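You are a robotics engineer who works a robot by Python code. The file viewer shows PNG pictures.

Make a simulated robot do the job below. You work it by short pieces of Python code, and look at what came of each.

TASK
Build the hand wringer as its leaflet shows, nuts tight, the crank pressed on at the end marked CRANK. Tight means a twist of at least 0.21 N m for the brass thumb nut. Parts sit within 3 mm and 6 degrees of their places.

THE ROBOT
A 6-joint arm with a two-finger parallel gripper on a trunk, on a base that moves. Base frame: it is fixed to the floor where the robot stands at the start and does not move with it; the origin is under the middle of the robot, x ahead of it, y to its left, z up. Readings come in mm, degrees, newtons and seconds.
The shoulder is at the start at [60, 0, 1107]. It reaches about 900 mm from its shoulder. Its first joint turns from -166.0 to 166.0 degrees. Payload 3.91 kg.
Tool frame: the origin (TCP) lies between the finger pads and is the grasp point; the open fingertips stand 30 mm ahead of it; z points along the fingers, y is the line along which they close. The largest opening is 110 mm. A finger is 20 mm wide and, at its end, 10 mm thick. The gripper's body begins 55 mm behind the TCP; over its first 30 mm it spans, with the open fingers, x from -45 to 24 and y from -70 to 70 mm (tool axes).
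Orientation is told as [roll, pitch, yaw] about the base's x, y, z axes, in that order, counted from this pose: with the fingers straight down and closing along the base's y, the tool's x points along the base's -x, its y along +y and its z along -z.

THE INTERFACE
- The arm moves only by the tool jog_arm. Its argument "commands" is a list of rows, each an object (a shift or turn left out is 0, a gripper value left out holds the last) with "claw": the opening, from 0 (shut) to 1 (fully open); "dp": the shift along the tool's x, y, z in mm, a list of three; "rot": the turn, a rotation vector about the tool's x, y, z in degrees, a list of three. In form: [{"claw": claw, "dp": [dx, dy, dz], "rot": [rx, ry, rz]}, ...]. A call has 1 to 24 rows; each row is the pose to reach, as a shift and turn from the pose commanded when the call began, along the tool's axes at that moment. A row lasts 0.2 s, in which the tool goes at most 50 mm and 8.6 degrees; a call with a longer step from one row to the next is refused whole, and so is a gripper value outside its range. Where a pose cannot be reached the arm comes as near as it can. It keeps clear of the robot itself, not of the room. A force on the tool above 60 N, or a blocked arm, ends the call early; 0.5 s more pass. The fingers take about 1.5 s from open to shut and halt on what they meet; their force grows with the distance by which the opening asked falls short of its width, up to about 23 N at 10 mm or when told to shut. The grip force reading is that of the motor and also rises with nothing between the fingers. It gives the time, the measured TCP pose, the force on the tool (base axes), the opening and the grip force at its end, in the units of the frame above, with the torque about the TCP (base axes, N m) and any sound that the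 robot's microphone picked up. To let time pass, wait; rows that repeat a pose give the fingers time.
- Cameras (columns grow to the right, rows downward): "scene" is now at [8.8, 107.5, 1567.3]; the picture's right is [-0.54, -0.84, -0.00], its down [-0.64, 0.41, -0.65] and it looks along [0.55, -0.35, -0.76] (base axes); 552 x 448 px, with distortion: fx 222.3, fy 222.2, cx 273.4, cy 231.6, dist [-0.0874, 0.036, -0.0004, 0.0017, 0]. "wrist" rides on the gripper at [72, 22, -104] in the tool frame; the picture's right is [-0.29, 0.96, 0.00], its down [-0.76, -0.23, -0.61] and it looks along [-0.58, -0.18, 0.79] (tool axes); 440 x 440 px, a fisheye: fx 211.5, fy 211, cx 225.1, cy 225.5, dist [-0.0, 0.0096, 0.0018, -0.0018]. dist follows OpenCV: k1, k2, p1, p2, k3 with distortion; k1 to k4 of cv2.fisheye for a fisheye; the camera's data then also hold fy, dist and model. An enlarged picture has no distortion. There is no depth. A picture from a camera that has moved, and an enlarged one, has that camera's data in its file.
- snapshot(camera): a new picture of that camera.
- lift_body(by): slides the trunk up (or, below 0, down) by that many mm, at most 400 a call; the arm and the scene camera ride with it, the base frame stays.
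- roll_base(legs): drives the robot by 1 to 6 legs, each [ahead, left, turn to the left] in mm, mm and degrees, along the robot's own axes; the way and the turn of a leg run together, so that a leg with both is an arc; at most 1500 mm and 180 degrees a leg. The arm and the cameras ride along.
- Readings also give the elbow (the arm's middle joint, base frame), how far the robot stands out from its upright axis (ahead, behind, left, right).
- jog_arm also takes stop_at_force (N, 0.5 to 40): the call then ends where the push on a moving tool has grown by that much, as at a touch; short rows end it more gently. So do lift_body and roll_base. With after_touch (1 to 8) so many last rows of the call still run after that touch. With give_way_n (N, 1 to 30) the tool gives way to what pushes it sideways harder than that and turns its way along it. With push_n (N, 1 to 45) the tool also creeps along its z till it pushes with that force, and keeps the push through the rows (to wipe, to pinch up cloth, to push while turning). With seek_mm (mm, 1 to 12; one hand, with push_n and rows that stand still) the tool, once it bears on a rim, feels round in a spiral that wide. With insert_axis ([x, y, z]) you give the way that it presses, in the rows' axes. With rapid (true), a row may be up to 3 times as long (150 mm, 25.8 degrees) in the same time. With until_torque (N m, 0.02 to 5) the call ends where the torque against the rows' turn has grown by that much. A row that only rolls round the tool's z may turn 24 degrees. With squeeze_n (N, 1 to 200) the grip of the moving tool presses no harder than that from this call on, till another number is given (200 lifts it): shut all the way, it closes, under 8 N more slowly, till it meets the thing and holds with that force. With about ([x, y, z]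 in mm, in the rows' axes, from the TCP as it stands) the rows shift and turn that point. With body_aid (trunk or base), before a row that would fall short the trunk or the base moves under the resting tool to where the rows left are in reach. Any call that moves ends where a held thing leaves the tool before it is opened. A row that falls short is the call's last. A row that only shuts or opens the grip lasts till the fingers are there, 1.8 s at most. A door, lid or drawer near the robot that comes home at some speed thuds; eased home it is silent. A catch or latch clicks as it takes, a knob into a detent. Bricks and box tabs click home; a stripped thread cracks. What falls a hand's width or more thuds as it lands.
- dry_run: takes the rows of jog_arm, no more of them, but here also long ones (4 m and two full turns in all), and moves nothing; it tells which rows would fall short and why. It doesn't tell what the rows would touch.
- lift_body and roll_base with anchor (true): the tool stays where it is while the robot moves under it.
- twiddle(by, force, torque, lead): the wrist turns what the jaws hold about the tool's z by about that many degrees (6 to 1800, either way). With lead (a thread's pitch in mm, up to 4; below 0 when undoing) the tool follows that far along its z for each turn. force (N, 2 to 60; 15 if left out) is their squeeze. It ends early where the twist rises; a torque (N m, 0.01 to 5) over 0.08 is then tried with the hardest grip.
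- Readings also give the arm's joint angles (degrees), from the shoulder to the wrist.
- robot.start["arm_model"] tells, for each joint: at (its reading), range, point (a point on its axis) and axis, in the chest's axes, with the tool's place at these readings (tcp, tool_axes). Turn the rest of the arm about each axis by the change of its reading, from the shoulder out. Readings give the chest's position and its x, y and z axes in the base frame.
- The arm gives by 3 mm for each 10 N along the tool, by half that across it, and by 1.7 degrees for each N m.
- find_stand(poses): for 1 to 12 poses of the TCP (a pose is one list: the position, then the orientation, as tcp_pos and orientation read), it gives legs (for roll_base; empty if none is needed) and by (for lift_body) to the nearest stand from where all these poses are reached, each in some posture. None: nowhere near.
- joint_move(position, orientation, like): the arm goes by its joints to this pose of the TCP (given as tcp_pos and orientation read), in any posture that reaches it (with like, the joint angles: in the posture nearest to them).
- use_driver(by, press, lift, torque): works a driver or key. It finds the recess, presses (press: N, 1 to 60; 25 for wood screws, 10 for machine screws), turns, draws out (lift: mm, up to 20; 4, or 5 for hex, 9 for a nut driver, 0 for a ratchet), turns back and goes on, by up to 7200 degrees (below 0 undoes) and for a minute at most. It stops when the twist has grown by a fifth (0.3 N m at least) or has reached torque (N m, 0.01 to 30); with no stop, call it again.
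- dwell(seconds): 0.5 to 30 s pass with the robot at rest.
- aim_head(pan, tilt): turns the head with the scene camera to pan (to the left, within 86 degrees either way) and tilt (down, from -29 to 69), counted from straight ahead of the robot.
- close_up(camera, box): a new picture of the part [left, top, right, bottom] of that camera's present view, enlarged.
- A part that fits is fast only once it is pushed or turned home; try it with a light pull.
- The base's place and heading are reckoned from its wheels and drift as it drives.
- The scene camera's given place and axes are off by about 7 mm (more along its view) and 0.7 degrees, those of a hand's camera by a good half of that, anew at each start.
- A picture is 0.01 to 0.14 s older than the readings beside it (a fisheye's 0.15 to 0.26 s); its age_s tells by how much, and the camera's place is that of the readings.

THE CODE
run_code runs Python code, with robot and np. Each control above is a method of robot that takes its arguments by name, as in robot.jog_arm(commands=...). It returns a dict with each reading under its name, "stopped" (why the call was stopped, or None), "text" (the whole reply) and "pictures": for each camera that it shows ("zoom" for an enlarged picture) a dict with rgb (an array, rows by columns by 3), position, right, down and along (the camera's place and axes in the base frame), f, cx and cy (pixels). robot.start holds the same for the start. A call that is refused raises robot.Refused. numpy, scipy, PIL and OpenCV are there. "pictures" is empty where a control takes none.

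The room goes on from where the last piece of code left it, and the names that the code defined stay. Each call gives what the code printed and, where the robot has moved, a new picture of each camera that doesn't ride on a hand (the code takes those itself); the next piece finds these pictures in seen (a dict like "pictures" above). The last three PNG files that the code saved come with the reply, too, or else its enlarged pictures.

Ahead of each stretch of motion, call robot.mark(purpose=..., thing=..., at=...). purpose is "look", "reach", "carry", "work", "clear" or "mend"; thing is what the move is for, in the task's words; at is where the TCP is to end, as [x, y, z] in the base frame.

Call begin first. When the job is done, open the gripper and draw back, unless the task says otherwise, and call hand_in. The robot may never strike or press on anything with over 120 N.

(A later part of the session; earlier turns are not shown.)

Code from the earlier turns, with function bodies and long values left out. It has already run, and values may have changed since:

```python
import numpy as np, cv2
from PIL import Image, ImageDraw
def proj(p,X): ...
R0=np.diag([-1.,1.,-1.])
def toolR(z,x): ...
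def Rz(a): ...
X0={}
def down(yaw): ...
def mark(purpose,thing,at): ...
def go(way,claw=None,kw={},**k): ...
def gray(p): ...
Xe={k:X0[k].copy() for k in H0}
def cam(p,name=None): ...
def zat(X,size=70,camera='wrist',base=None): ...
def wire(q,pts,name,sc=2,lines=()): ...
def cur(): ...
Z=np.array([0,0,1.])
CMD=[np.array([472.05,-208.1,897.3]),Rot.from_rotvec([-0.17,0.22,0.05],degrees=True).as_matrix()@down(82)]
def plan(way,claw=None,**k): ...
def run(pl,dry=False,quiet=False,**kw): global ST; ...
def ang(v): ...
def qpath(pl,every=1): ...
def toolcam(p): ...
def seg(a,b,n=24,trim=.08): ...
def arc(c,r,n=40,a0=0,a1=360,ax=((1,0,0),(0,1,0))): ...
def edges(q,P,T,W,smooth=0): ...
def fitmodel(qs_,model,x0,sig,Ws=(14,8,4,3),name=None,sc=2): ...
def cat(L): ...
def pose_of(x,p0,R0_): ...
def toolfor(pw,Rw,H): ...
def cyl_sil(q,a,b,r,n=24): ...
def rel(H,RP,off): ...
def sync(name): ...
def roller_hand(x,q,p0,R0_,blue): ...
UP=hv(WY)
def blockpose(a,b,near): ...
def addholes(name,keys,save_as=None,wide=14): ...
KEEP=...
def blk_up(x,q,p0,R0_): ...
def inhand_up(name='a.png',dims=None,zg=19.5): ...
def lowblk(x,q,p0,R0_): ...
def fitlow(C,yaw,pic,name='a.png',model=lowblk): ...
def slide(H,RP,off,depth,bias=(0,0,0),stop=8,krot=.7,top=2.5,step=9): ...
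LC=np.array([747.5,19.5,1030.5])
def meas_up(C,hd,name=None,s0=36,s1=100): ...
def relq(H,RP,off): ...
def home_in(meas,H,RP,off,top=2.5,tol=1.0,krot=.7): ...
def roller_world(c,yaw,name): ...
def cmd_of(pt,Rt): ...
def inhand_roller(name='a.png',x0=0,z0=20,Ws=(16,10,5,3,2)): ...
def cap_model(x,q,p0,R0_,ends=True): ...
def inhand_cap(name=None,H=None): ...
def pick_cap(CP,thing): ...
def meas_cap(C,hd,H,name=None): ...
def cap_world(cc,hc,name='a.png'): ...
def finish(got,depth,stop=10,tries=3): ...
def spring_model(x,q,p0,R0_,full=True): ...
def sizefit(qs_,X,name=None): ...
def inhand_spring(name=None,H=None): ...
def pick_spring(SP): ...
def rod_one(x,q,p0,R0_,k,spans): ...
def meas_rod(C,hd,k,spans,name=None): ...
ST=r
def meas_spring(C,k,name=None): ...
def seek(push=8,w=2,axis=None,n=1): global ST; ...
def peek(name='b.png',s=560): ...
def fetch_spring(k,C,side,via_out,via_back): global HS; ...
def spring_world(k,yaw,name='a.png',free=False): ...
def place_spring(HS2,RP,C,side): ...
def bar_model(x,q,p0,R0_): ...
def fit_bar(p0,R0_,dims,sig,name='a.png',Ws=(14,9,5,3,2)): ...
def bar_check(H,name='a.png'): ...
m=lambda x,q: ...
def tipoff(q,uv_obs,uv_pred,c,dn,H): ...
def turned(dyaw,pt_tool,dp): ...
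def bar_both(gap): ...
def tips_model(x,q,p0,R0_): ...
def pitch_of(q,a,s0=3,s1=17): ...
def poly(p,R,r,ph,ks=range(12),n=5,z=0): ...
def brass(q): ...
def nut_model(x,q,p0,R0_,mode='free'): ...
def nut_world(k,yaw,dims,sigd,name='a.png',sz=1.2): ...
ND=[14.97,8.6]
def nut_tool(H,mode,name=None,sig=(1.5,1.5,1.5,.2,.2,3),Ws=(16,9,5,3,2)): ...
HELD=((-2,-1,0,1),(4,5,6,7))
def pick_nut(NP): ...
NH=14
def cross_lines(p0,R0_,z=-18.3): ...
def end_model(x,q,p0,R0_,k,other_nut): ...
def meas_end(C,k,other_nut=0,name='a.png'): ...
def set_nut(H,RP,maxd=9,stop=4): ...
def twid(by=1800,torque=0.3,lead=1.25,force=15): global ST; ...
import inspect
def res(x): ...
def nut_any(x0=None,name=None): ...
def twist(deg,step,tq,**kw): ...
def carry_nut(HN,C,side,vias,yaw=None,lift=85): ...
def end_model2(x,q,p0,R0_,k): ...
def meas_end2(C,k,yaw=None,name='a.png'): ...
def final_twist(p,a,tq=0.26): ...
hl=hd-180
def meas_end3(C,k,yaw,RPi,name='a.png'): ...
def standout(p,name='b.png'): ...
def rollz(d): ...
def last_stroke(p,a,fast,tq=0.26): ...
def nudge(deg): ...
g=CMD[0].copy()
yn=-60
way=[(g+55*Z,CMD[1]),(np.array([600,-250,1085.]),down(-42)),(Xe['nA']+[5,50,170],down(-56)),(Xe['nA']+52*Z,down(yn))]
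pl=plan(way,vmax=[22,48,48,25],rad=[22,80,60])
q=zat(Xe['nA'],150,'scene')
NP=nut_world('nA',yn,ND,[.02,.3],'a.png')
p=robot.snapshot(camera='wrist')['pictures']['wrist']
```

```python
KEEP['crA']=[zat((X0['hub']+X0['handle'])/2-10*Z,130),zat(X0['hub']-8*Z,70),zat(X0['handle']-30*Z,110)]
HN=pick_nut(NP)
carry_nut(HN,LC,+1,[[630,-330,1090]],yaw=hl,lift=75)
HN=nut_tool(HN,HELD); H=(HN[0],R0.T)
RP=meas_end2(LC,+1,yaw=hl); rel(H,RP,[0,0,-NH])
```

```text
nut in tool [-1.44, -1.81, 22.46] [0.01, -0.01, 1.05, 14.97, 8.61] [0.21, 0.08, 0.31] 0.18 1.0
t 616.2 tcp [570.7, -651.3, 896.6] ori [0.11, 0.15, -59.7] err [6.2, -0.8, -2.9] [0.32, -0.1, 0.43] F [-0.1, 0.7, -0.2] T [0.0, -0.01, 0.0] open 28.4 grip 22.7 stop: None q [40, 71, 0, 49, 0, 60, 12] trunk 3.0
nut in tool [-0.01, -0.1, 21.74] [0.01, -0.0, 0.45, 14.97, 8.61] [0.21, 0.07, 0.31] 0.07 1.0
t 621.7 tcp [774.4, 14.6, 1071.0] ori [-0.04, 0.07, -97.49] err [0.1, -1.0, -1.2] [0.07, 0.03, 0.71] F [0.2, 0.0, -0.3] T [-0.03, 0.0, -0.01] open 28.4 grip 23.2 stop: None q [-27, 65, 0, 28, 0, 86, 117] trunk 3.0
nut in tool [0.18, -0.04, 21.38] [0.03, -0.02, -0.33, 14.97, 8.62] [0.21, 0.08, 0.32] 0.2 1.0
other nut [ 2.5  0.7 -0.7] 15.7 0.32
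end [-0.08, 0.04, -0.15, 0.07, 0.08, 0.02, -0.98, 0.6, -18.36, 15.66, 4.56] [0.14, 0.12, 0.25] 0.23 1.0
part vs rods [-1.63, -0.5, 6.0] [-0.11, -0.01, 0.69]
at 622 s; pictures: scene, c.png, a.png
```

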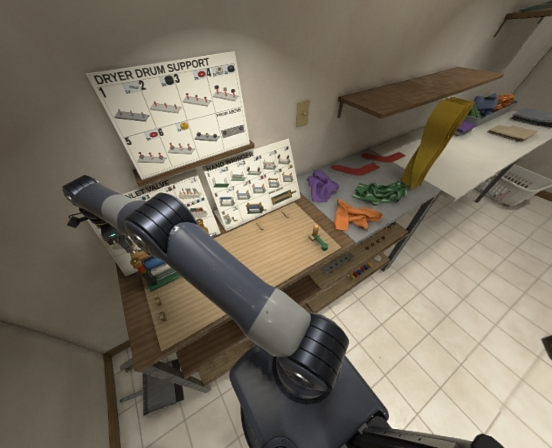

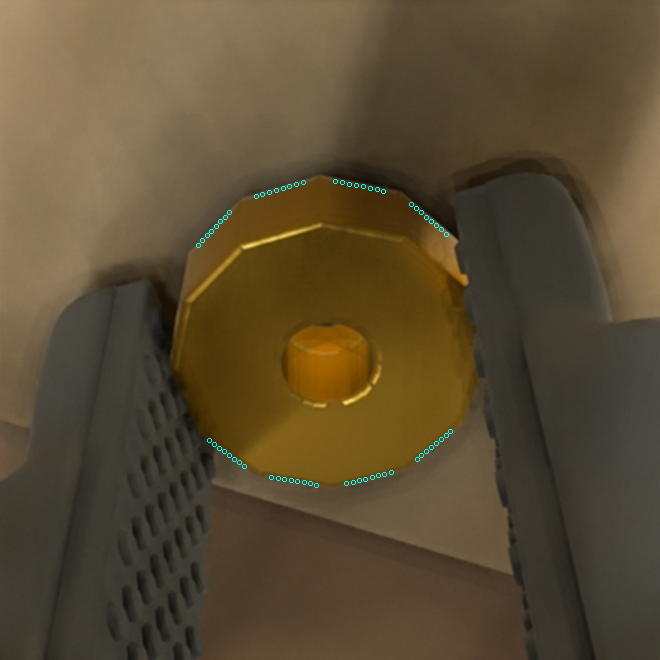

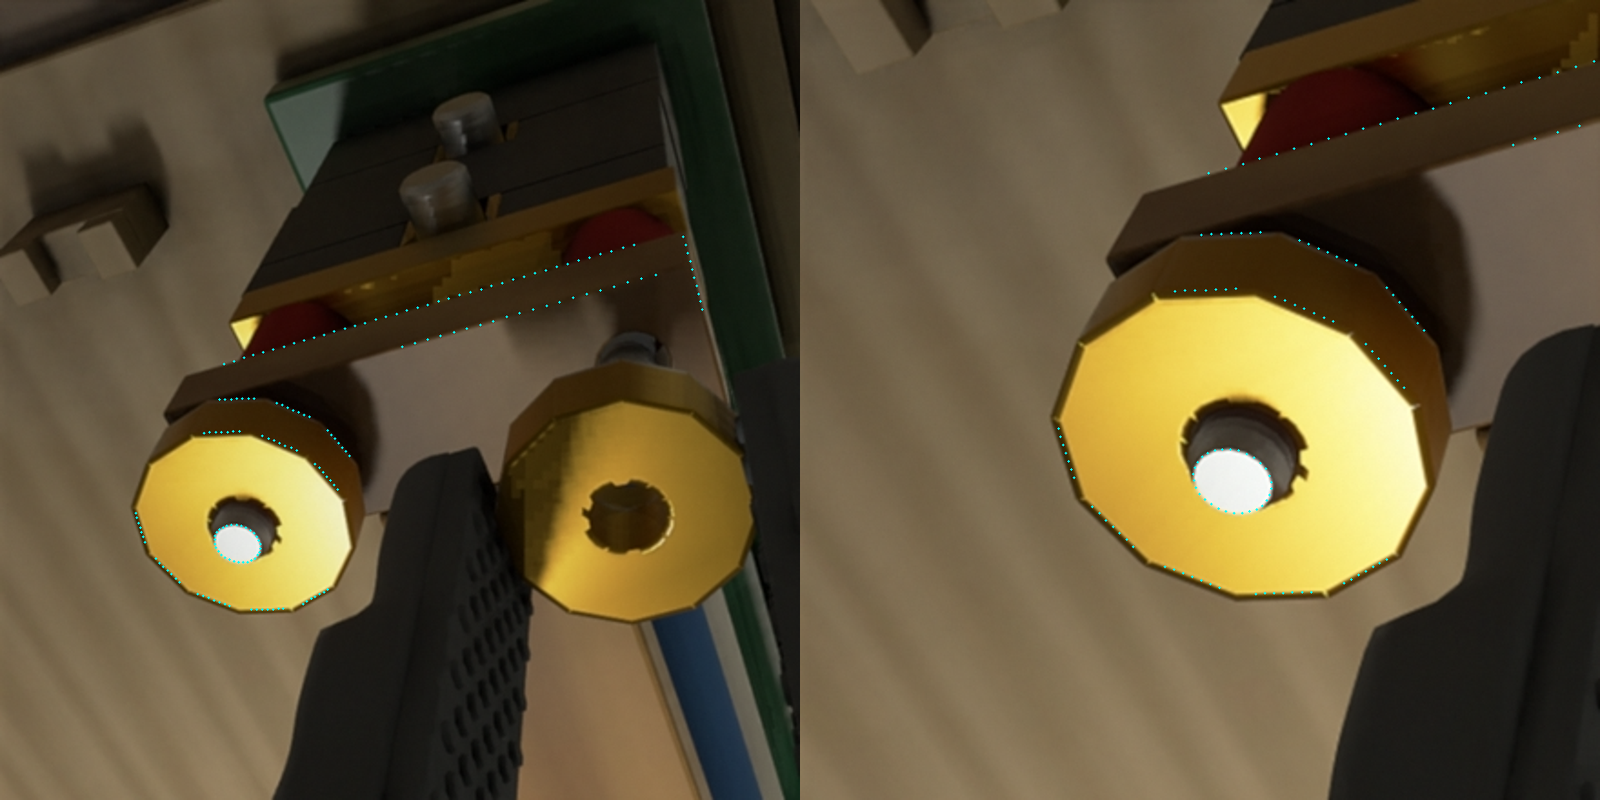

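```python
def end_model4(x,q,p0,R0_,k):
    p,R=pose_of(x,p0,R0_); dx,dy,zt=-1.04,1.22,-18.3; W=lambda a,b,c: p+R@[a+dx+x[7],b+dy+x[8],c+zt]; E=[]
    E.append(seg(W(-11.85,-37,-11.8),W(-11.85,37,-11.8),40)); E.append(seg(W(-11.6,k*-5,0),W(-11.6,k*37,0),20))
    E.append(seg(W(-11.85,-k*37.85,-11),W(-11.85,-k*37.85,-1),10,0)); E.append(seg(W(-11,k*37.85,-.2),W(0,k*37.85,-.2),10,0))
    a=p+R@[0,-k*27.05,0]; E.append(arc(a,2.98,30,ax=(R[:,0],R[:,1])))
    a=a-4.05*R[:,2]; Rn=R@Rz(x[6]); v=Rn.T@(np.array(q['position'])-a); k0=int(round(np.degrees(np.arctan2(v[1],v[0]))/30))
    E+=poly(a,Rn,14.97,0,range(k0+4,k0+9),7,-.3)+poly(a,Rn,14.97,0,range(k0-2,k0+3),7,-8.6)
    return cat(E)
k=1; t,R=cur(); R0_=R.T@Rz(hl); pc=RP[0]-RP[1]@[0,k*27.05,0]
pics=[zat(LC-14*Z,120),zat(LC-27*UP-9*Z,70)]; qs_=[toolcam(p) for p in pics]
tip=pc-RP[1]@[0,k*27.05,0]; los=tip-np.array(qs_[0]['position']); los/=np.linalg.norm(los); out=[]
def score(m,x,qs_):
    sc=0
    for q in qs_:
        P,T=m(x,q); g=np.sqrt(gray(q)+4); Gx=cv2.Sobel(g,cv2.CV_32F,1,0); Gy=cv2.Sobel(g,cv2.CV_32F,0,1); uv=proj(q,P); tt=proj(q,P+.05*T)-uv; tt/=np.linalg.norm(tt,axis=1)[:,None]
        ok=(uv>0).all(1)&(uv<g.shape[0]-1).all(1); u=uv[ok].round().astype(int); tt=tt[ok]
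        sc+=np.sqrt(np.sqrt(((Gx[u[:,1],u[:,0]]*tt[:,1,None]-Gy[u[:,1],u[:,0]]*tt[:,0,None])**2).sum(1))).mean()
    return sc
for s in (-4,-3,-2,-1,0):
    p0=pc+s*los; m=lambda x,q:end_model4(x,q,p0,R0_,k)
    x,sd,e,fr=fitmodel(qs_,m,np.r_[np.zeros(6),15.7,0,0],[2,2,2,.12,.12,.2,2,.15,.15],Ws=(3,2,2))
    p,Rr=pose_of(x,p0,R0_); out.append((score(m,x,qs_),p,Rr,x,p0)); print(s,round(out[-1][0],3),(R0_.T@(p-pc)).round(2).tolist(),x[6:].round(2).tolist(),round(e,2),relq(H,(p+Rr@[0,k*27.05,0],Rr),[0,0,-NH]))
sc,p,Rr,x,p0=out[2]
_=fitmodel(qs_,lambda x,q:end_model4(x,q,p0,R0_,k),x,[2,2,2,.12,.12,.2,2,.15,.15],Ws=(2,),name='a.png')
```

```text
-4 8.035 [-1.0, 1.0, 1.86] [15.75, 0.24, -0.03] 0.19 [-0.6 -1.5  4.2]
-3 8.057 [-0.98, 0.99, 1.85] [15.69, 0.24, -0.03] 0.18 [-0.7 -1.5  4.2]
-2 8.045 [-0.97, 0.98, 1.82] [15.68, 0.24, -0.03] 0.18 [-0.7 -1.5  4.2]
-1 8.052 [-0.93, 0.94, 1.73] [15.68, 0.24, -0.03] 0.18 [-0.7 -1.5  4.3]
0 7.765 [-0.08, 0.07, -0.32] [15.55, 0.21, -0.15] 0.21 [-1.6 -0.6  6.3]
at 622 s; pictures: a.png
```

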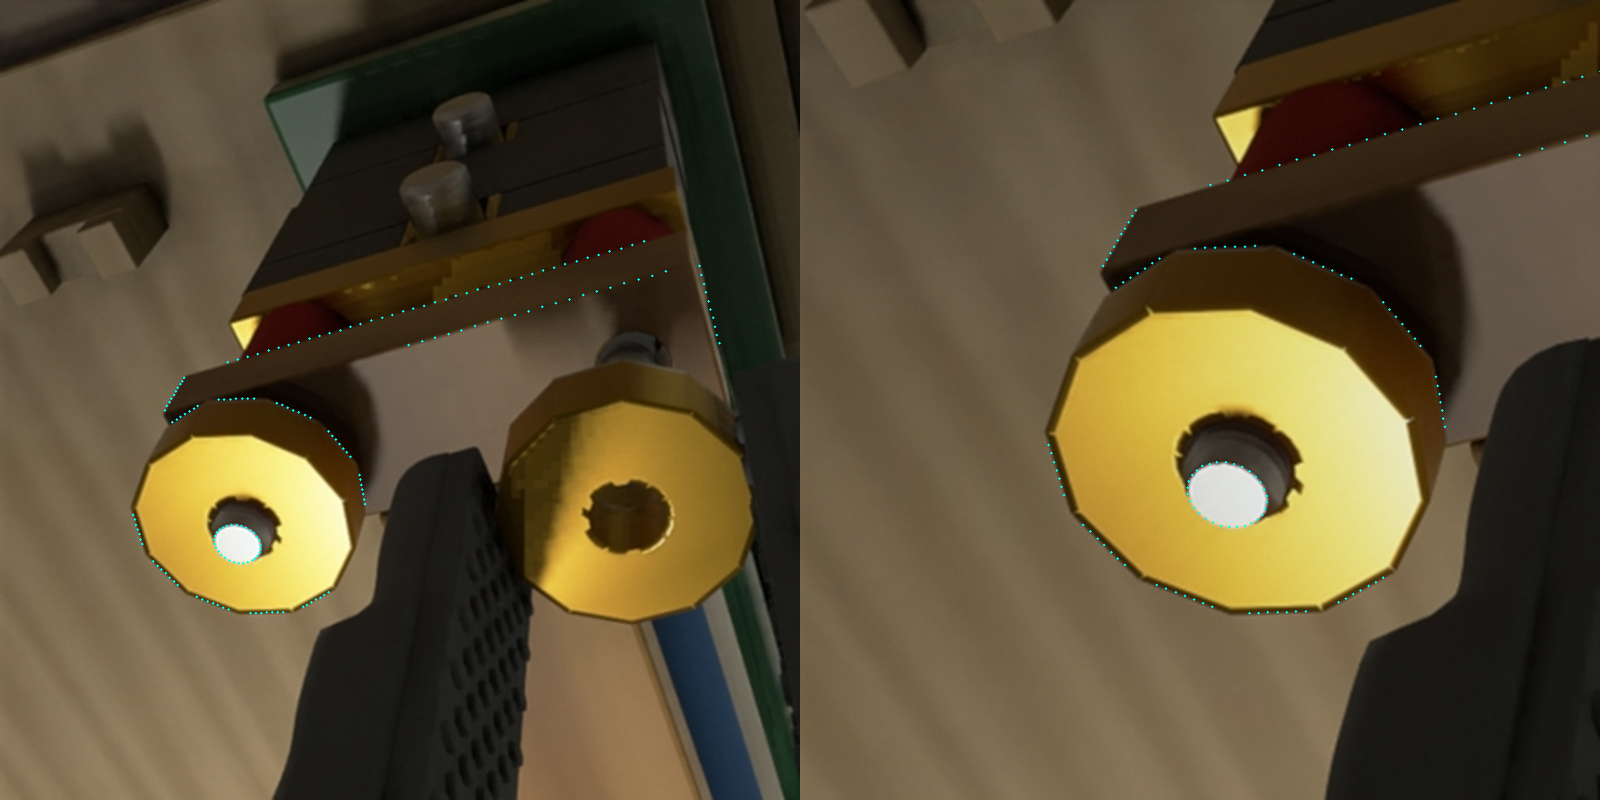

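```python
RP=(p+Rr@[0,k*27.05,0],Rr); H=(np.array([.1,-.05,21.5]),R0.T); rel(H,RP,[0,0,-NH])
r=set_nut(H,RP,maxd=16.6,stop=6)
q=zat(LC+27*UP,40); wire(q,[],'a.png',sc=1.2)
```

```text
part vs rods [-0.6, -1.5, 4.1] [-0.04, 0.15, 0.74]
t 624.0 tcp [776.3, 13.6, 1065.9] ori [0.04, 0.09, -97.48] err [0.6, -1.2, 14.2] [0.2, -0.04, 0.72] F [0.5, -0.3, 0.7] T [0.0, 0.0, 0.0] open 28.4 grip 23.3 stop: stopped in row 9: the force on the tool changed by as much as was asked; the commanded pose now lies on the row's line, as far along as the tool got q [-27, 66, 0, 28, 0, 86, 117] trunk 3.0
   > stopped in row 9: the force on the tool changed by as much as was asked; the commanded pose now lies on the row's line, as far along as the tool got
sunk 1.1
at 624 s; pictures: scene, a.png
```

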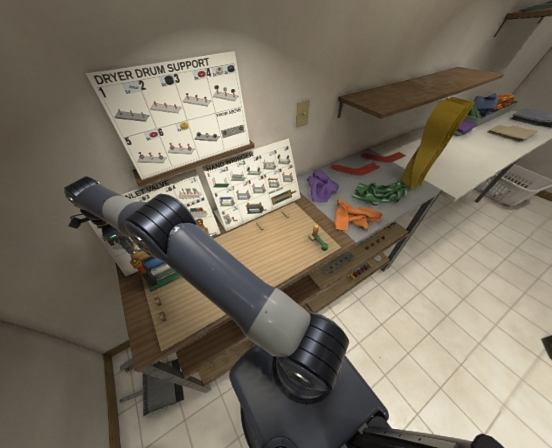

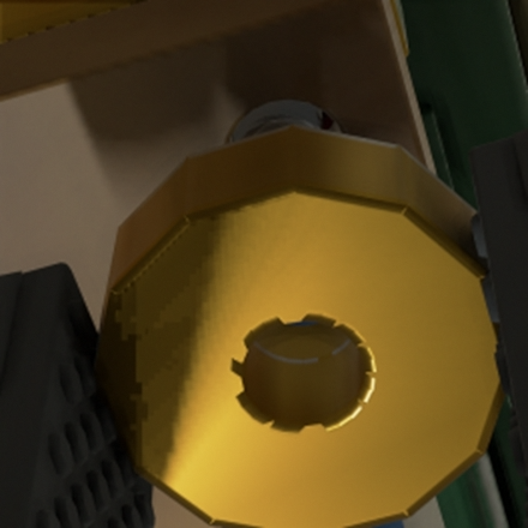

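```python
def meas4(RPw,name='a.png'):
    t,R=cur(); R0_=R.T@Rz(hl); pc=R.T@(RPw-t)
    pics=[zat(LC-14*Z,120),zat(LC-27*UP-9*Z,70)]; qs_=[toolcam(p) for p in pics]
    tip=pc-R0_@[0,27.05,0]; los=tip-np.array(qs_[0]['position']); los/=np.linalg.norm(los); out=[]
    for s in (-2,-1,0,1):
        p0=pc+s*los; m=lambda x,q:end_model4(x,q,p0,R0_,1)
        x,sd,e,fr=fitmodel(qs_,m,np.r_[np.zeros(6),15.7,.2,0],[2,2,2,.12,.12,.2,2,.15,.15],Ws=(12,7,4,3,2,2))
        p,Rr=pose_of(x,p0,R0_); out.append((score(m,x,qs_),p,Rr,x,p0)); print(s,round(out[-1][0],3),x[6:].round(2).tolist(),round(e,2),relq(H,(p+Rr@[0,27.05,0],Rr),[0,0,-NH]).round(2).tolist())
    sc,p,Rr,x,p0=max(out,key=lambda o:o[0])
    fitmodel(qs_,lambda x,q:end_model4(x,q,p0,R0_,1),x,[2,2,2,.12,.12,.2,2,.15,.15],Ws=(2,),name=name)
    return p+Rr@[0,27.05,0],Rr
HN=nut_tool(HN,HELD,'b.png'); H=(HN[0],R0.T)
RP=meas4(LC+Rz(hl)@[1.5,1.7,1.0]); rel(H,RP,[0,0,-NH]); print(CMD[0],cur()[0],ST['tcp_pos'])
```

```text
nut in tool [0.22, 0.03, 21.26] [0.04, 0.0, 0.01, 14.97, 8.59] [0.21, 0.08, 0.32] 0.19 1.0
-2 7.642 [15.59, 0.25, -0.22] 0.21 [0.13, 1.3, 0.62]
-1 7.646 [15.6, 0.24, -0.22] 0.2 [0.11, 1.31, 0.64]
0 7.651 [15.59, 0.24, -0.22] 0.2 [0.1, 1.32, 0.66]
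1 7.673 [15.61, 0.24, -0.21] 0.2 [0.09, 1.32, 0.68]
part vs rods [0.09, 1.32, 0.68] [0.03, 0.05, 0.66]
[ 775.9   14.5 1066.6] [ 776.3   13.6 1065.9] [775.6, 15.3, 1067.4]
at 624 s; pictures: b.png, a.png
```

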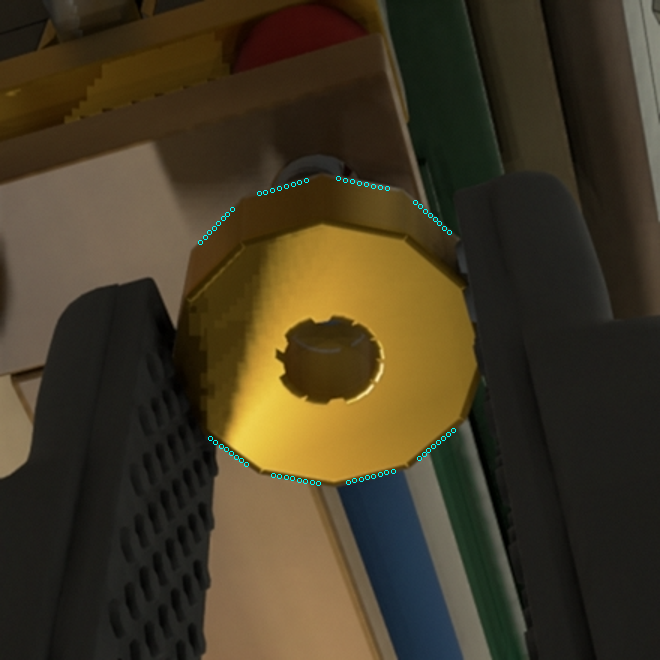

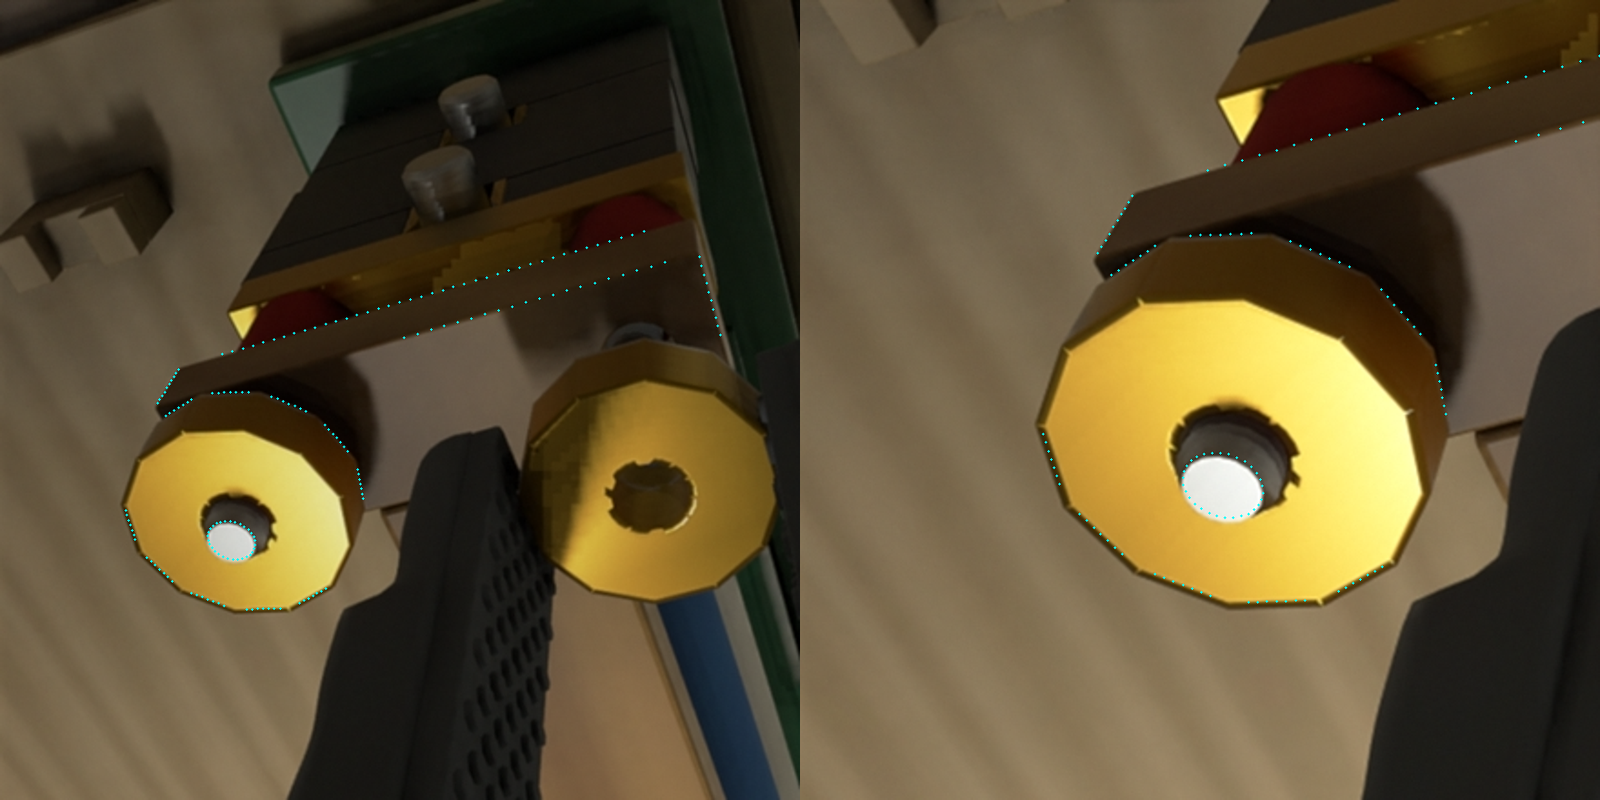

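```python
def refine4(RP,ss=(-4,-3,-2)):
    t,R=cur(); R0_=R.T@Rz(hl); pc=RP[0]-RP[1]@[0,27.05,0]
    pics=[zat(LC-14*Z,120),zat(LC-27*UP-9*Z,70)]; qs_=[toolcam(p) for p in pics]
    tip=pc-R0_@[0,27.05,0]; los=tip-np.array(qs_[0]['position']); los/=np.linalg.norm(los); out=[]
    for s in ss:
        p0=pc+s*los; m=lambda x,q:end_model4(x,q,p0,R0_,1)
        x,sd,e,fr=fitmodel(qs_,m,np.r_[np.zeros(6),15.7,.2,0],[2,2,2,.12,.12,.2,2,.15,.15],Ws=(3,2,2))
        p,Rr=pose_of(x,p0,R0_); out.append((score(m,x,qs_),p,Rr,x,p0)); print(s,round(out[-1][0],3),x[6:].round(2).tolist(),round(e,2),relq(H,(p+Rr@[0,27.05,0],Rr),[0,0,-NH]).round(2).tolist())
    sc,p,Rr,x,p0=max(out,key=lambda o:o[0])
    fitmodel(qs_,lambda x,q:end_model4(x,q,p0,R0_,1),x,[2,2,2,.12,.12,.2,2,.15,.15],Ws=(2,),name='a.png')
    return p+Rr@[0,27.05,0],Rr
RP4=refine4(RP)
```

```text
-4 7.938 [15.71, 0.28, -0.05] 0.18 [1.06, 0.34, -1.49]
-3 7.545 [15.53, 0.26, -0.19] 0.25 [0.23, 1.25, 0.47]
-2 7.546 [15.5, 0.26, -0.19] 0.26 [0.19, 1.27, 0.52]
at 624 s; pictures: a.png
```

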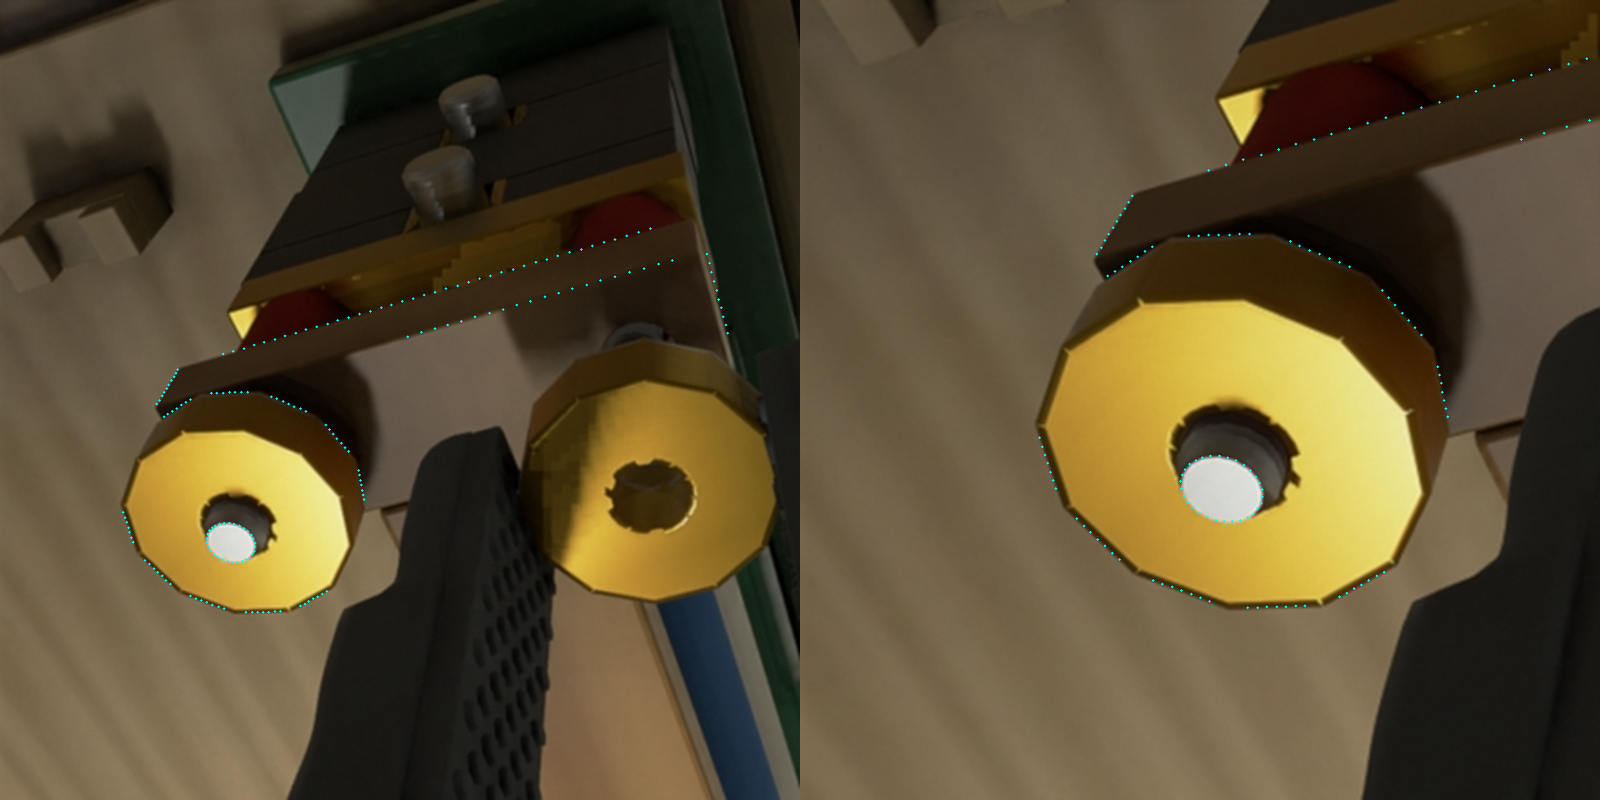

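```python
RP=(RP4[0]*.68+RP[0]*.32,RP4[1]); rel(H,RP,[0,0,-NH])
r=set_nut(H,RP,maxd=16.6,stop=6)
q=zat(LC+27*UP+3*Z,50); wire(q,[],'a.png',sc=1.2)
```

```text
part vs rods [0.75, 0.65, -0.8] [0.09, 0.16, 0.62]
t 627.3 tcp [775.1, 14.7, 1053.0] ori [-0.27, -0.33, -97.41] err [-0.3, -0.6, 2.1] [-0.26, 0.28, 0.07] F [-2.8, -1.7, 0.7] T [-0.02, 0.01, 0.0] open 28.4 grip 23.0 stop: stopped in row 13: the force on the tool changed by as much as was asked; the commanded pose now lies on the row's line, as far along as the tool got q [-27, 66, 0, 29, 0, 85, 117] trunk 3.0
   > stopped in row 13: the force on the tool changed by as much as was asked; the commanded pose now lies on the row's line, as far along as the tool got
sunk 13.7
at 627 s; pictures: scene, a.png
```

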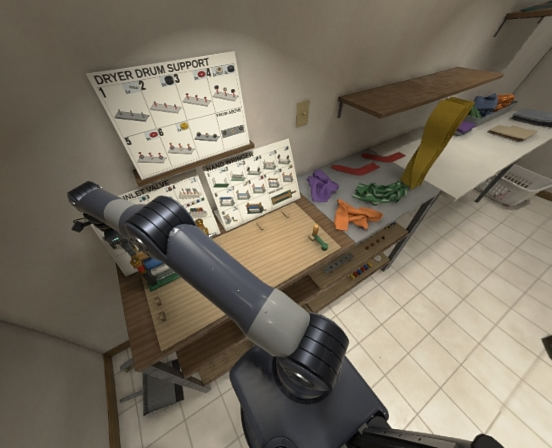

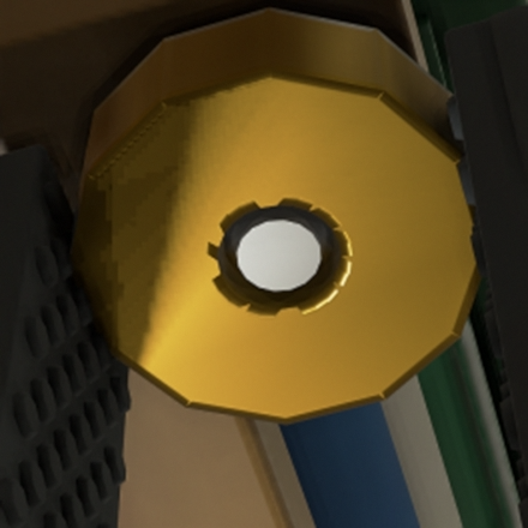

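```python
mark('work','brass thumb nut',cur()[0]-4.5*Z)
r=twid(by=1080,torque=0.25)
p,a=nut_any(name='a.png'); h=standout(p)
```

```text
t 693.3 tcp [774.0, 15.3, 1051.0] ori [-0.6, 0.14, -97.71] F [-0.4, 0.7, 0.1] T [0.0, 0.02, 0.01] open 44.8 grip 0.1 stop: None q [-27, 66, 0, 29, 0, 85, 117] trunk 3.0
   > mean force: [0.16, 0.19, -0.54]
   > fingers rolled: 1080.0
   > strokes: 7
tool moved [-1.1  0.6 -2.1]
nut [-0.56, 0.46, 22.65] flat off 0.4 world yaw 21.9 0.49
rod stands out 3.1
at 693 s; pictures: scene, a.png, b.png
```

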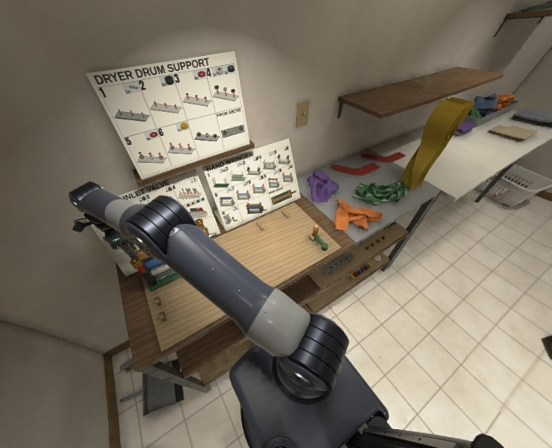

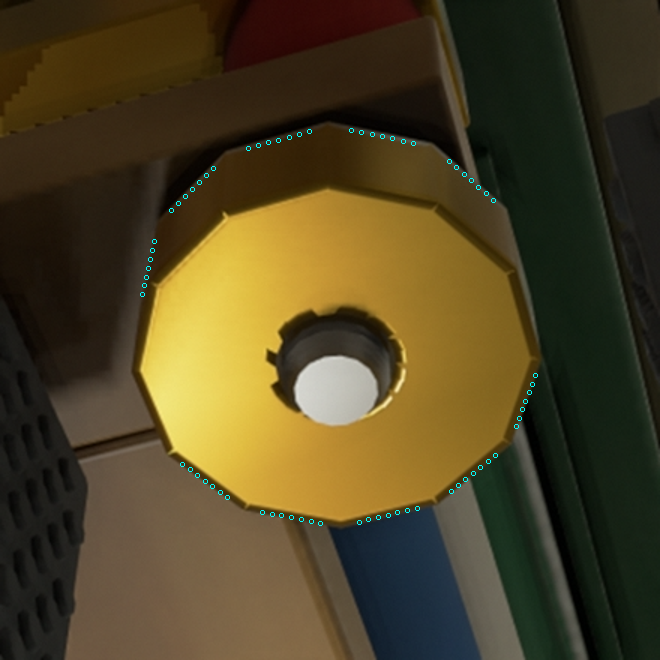

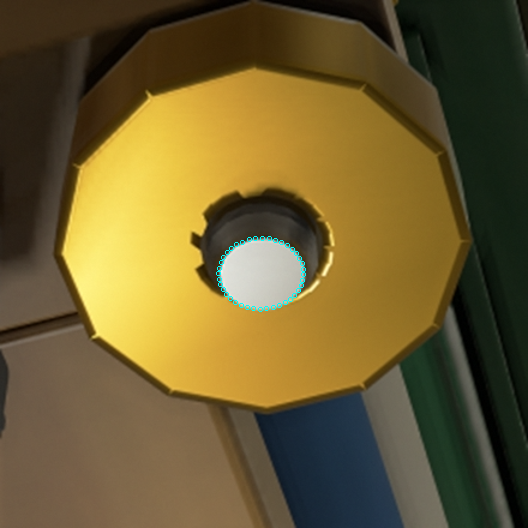

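```python
back=180-a
pp=CMD[0]+CMD[1]@np.array([p[0]*.5,p[1],1.4]); R1=CMD[1].copy(); n=8
pl=[(pp,R1@rollz(-6),None)]+[(pp,R1@rollz(-6-(back-6)*(i+1)/n),None) for i in range(n)]
r=run(pl+[(pp,pl[-1][1],0.0)]); assert 27<r['opening']<30.5
R1=CMD[1].copy(); y0=r['joint angles'][-1]
A=list(np.arange(8,177,8.))
r=run([(pp+R1[:,2]*(.2+x*1.25/360),R1@rollz(x),None) for x in A],until_torque=.26)
if not r['stopped']: r=twist(48,2,.28)
print('turned',r['joint angles'][-1]-y0)
t,R=cur(); P=nut_tool((np.array([0,0,21.]),R0),HELD,'a.png',sig=(1.5,1.5,1.5,.2,.2,6)); print('world yaw %.1f'%(ang((R@P[1])[:,0])%30)); standout(P[0])
```

```text
t 696.2 tcp [774.5, 14.6, 1050.5] ori [0.45, 0.01, 81.48] err [0.8, -1.0, 1.0] [-0.17, -0.13, -0.42] F [-1.1, 0.2, 1.2] T [0.04, 0.03, 0.06] open 28.5 grip 22.8 stop: None q [-27, 66, 0, 29, 0, 85, -62] trunk 3.0
t 701.0 tcp [774.8, 15.6, 1049.0] ori [-0.36, 0.19, -94.37] err [1.1, -0.0, 0.3] [-0.0, -0.23, -0.26] F [0.1, 1.8, 2.0] T [0.0, -0.06, 0.04] open 28.5 grip 23.1 stop: None q [-27, 66, 0, 30, 0, 84, 114] trunk 3.0
t 704.7 tcp [775.1, 14.7, 1049.5] ori [-0.56, 0.18, -113.92] err [1.4, -0.9, 0.8] [0.42, -0.29, 28.19] F [-0.7, 2.5, 0.7] T [-0.02, -0.07, -0.03] open 28.5 grip 22.6 stop: stopped in row 11: the torque grew by the amount asked; the commanded pose is now the measured one q [-27, 66, 0, 30, 1, 84, 133] trunk 3.0
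   > stopped in row 11: the torque grew by the amount asked; the commanded pose is now the measured one
turned 195.3
nut in tool [0.3, 0.29, 22.41] [0.03, 0.03, 2.45, 14.97, 8.56] [0.22, 0.09, 0.34] 0.24 1.0
world yaw 8.5
rod stands out 4.6
at 705 s; pictures: scene, a.png, b.png
```

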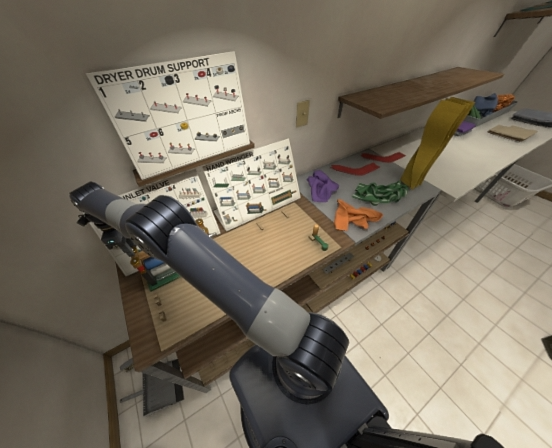

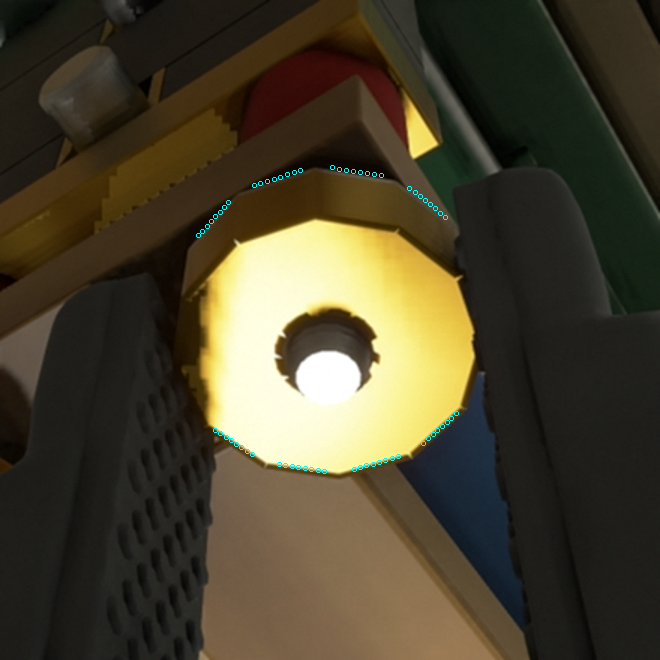

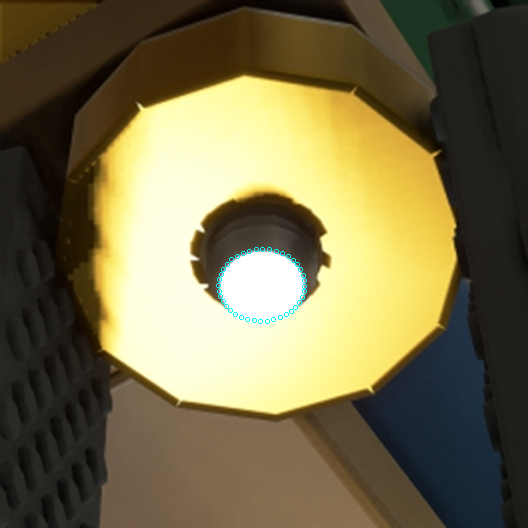

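```python
r=nudge(3)
print(type(KEEP['W13']),type(KEEP['W24']))
for i,nm in enumerate(('a.png','b.png')):
    wire(cam(KEEP['crA'][i]) if 'K' not in KEEP['crA'][i] else KEEP['crA'][i],np.array([X0['hub'],X0['handle']]),nm,sc=2)
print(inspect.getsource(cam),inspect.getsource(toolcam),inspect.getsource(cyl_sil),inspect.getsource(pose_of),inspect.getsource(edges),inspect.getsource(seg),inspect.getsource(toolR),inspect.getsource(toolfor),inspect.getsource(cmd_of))
```

```text
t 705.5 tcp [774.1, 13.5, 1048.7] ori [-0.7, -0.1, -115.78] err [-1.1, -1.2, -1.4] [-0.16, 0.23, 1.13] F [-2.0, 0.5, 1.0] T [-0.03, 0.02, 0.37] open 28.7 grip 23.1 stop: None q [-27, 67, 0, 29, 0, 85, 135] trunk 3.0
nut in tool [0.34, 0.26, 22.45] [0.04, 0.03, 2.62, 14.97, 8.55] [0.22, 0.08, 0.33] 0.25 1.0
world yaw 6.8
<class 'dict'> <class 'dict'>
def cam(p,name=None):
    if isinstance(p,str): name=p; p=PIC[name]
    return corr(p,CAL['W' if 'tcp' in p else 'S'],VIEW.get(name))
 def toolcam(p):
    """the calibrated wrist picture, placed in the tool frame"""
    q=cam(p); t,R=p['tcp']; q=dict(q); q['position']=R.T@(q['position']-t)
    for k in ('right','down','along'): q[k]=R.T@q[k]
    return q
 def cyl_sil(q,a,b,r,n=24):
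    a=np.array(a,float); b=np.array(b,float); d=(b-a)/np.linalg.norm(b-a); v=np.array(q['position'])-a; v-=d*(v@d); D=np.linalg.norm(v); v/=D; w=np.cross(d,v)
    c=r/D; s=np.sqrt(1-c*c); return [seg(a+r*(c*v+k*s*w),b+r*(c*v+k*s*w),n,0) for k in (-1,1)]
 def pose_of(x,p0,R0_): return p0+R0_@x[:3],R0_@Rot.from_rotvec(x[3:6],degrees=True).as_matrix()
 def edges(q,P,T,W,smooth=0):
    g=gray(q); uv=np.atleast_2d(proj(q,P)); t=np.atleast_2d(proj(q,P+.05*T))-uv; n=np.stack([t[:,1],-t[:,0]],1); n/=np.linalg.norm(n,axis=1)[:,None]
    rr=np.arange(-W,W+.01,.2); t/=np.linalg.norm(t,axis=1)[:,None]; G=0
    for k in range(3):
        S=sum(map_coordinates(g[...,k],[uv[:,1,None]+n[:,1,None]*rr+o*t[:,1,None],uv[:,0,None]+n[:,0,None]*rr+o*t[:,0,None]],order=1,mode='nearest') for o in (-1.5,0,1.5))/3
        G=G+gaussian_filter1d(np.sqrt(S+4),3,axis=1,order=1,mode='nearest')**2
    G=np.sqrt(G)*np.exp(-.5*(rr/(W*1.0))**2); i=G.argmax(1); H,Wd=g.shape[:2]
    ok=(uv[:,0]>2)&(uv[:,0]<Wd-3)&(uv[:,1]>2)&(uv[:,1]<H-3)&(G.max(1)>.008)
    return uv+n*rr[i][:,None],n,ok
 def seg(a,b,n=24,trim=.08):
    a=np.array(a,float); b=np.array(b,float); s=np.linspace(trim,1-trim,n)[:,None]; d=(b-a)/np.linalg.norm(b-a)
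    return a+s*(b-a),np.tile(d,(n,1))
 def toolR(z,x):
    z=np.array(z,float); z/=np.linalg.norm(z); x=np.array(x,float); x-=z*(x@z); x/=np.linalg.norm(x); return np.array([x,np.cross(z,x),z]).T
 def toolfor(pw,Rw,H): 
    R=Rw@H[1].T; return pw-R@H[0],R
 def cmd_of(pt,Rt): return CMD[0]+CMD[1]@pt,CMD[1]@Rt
at 705 s; pictures: scene, a.png, b.png
```

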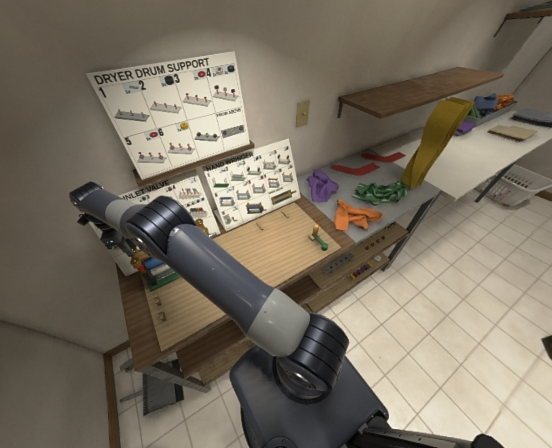

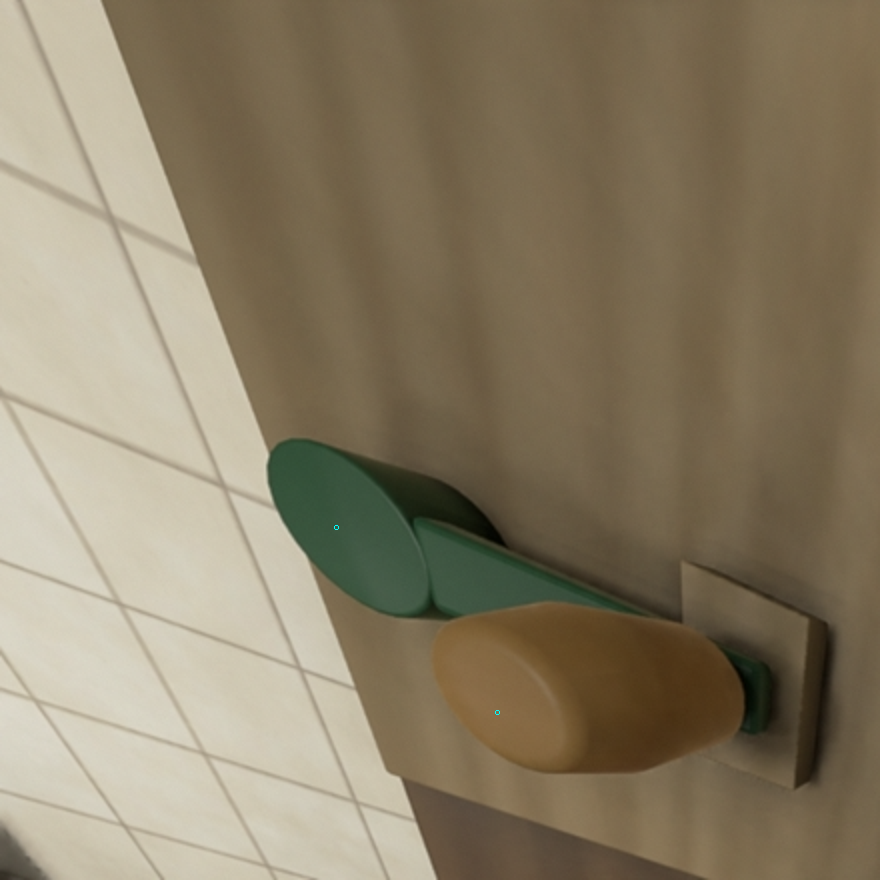

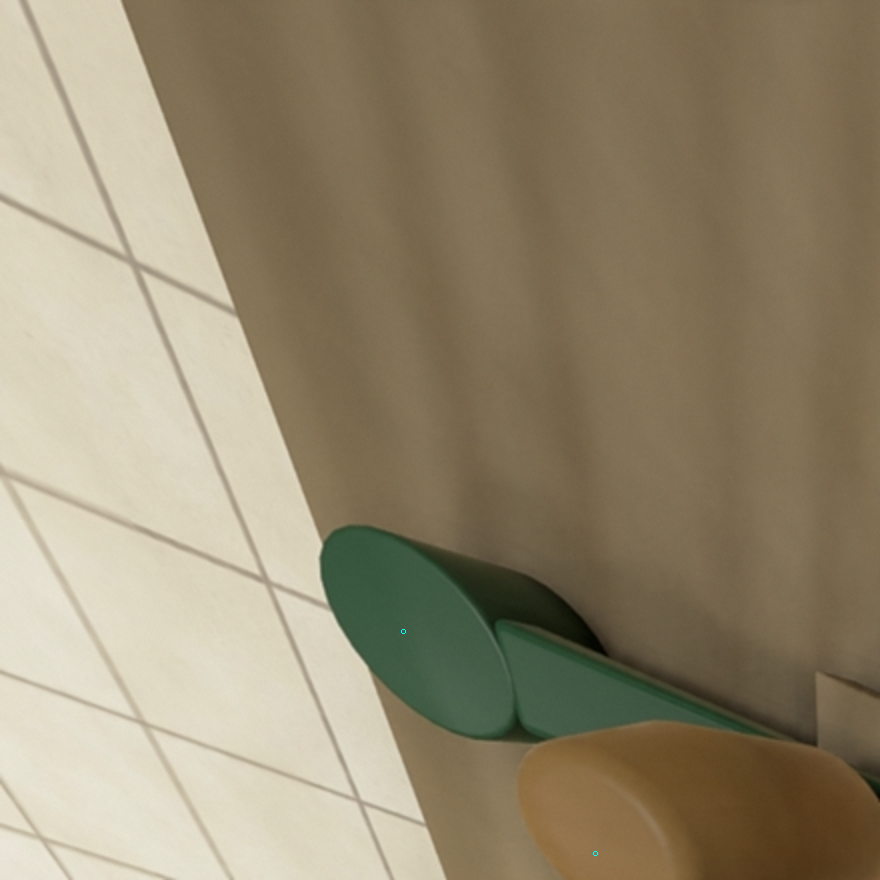

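```python
g=CMD[0].copy(); yc=ang(X0['handle']-X0['hub']); print('crank yaw',yc)
way=[(g+58*Z,CMD[1]),(np.array([620,-250,1090.]),down(-65)),(X0['hub']+[10,30,150],down(yc-6)),(X0['hub']+42*Z,down(yc))]
pl=plan(way,vmax=[22,48,48,25],rad=[22,80,60]); print(len(pl),run(pl,dry=True))
mark('clear','brass thumb nut',g+40*Z)
run([(CMD[0],CMD[1],0.42)],quiet=True)
mark('reach','crank',X0['hub']+12*Z)
go(way,vmax=[22,48,48,25],rad=[22,80,60])
q=zat(X0['hub']-8*Z,90); wire(q,np.array([X0['hub']]),'a.png',sc=1.6)
peek('b.png',660)
```

```text
crank yaw -9.632381415107567
23 every row is in reach
t 711.9 tcp [420.1, -591.0, 923.7] ori [0.08, -0.04, -9.29] err [3.3, -1.0, -2.5] [0.07, -0.05, 0.34] F [0.2, 0.2, -0.3] T [-0.02, -0.02, 0.0] open 46.3 grip 0.1 stop: None q [49, 51, 0, 86, 0, 42, -47] trunk 3.0
at 712 s; pictures: scene, a.png, b.png
```

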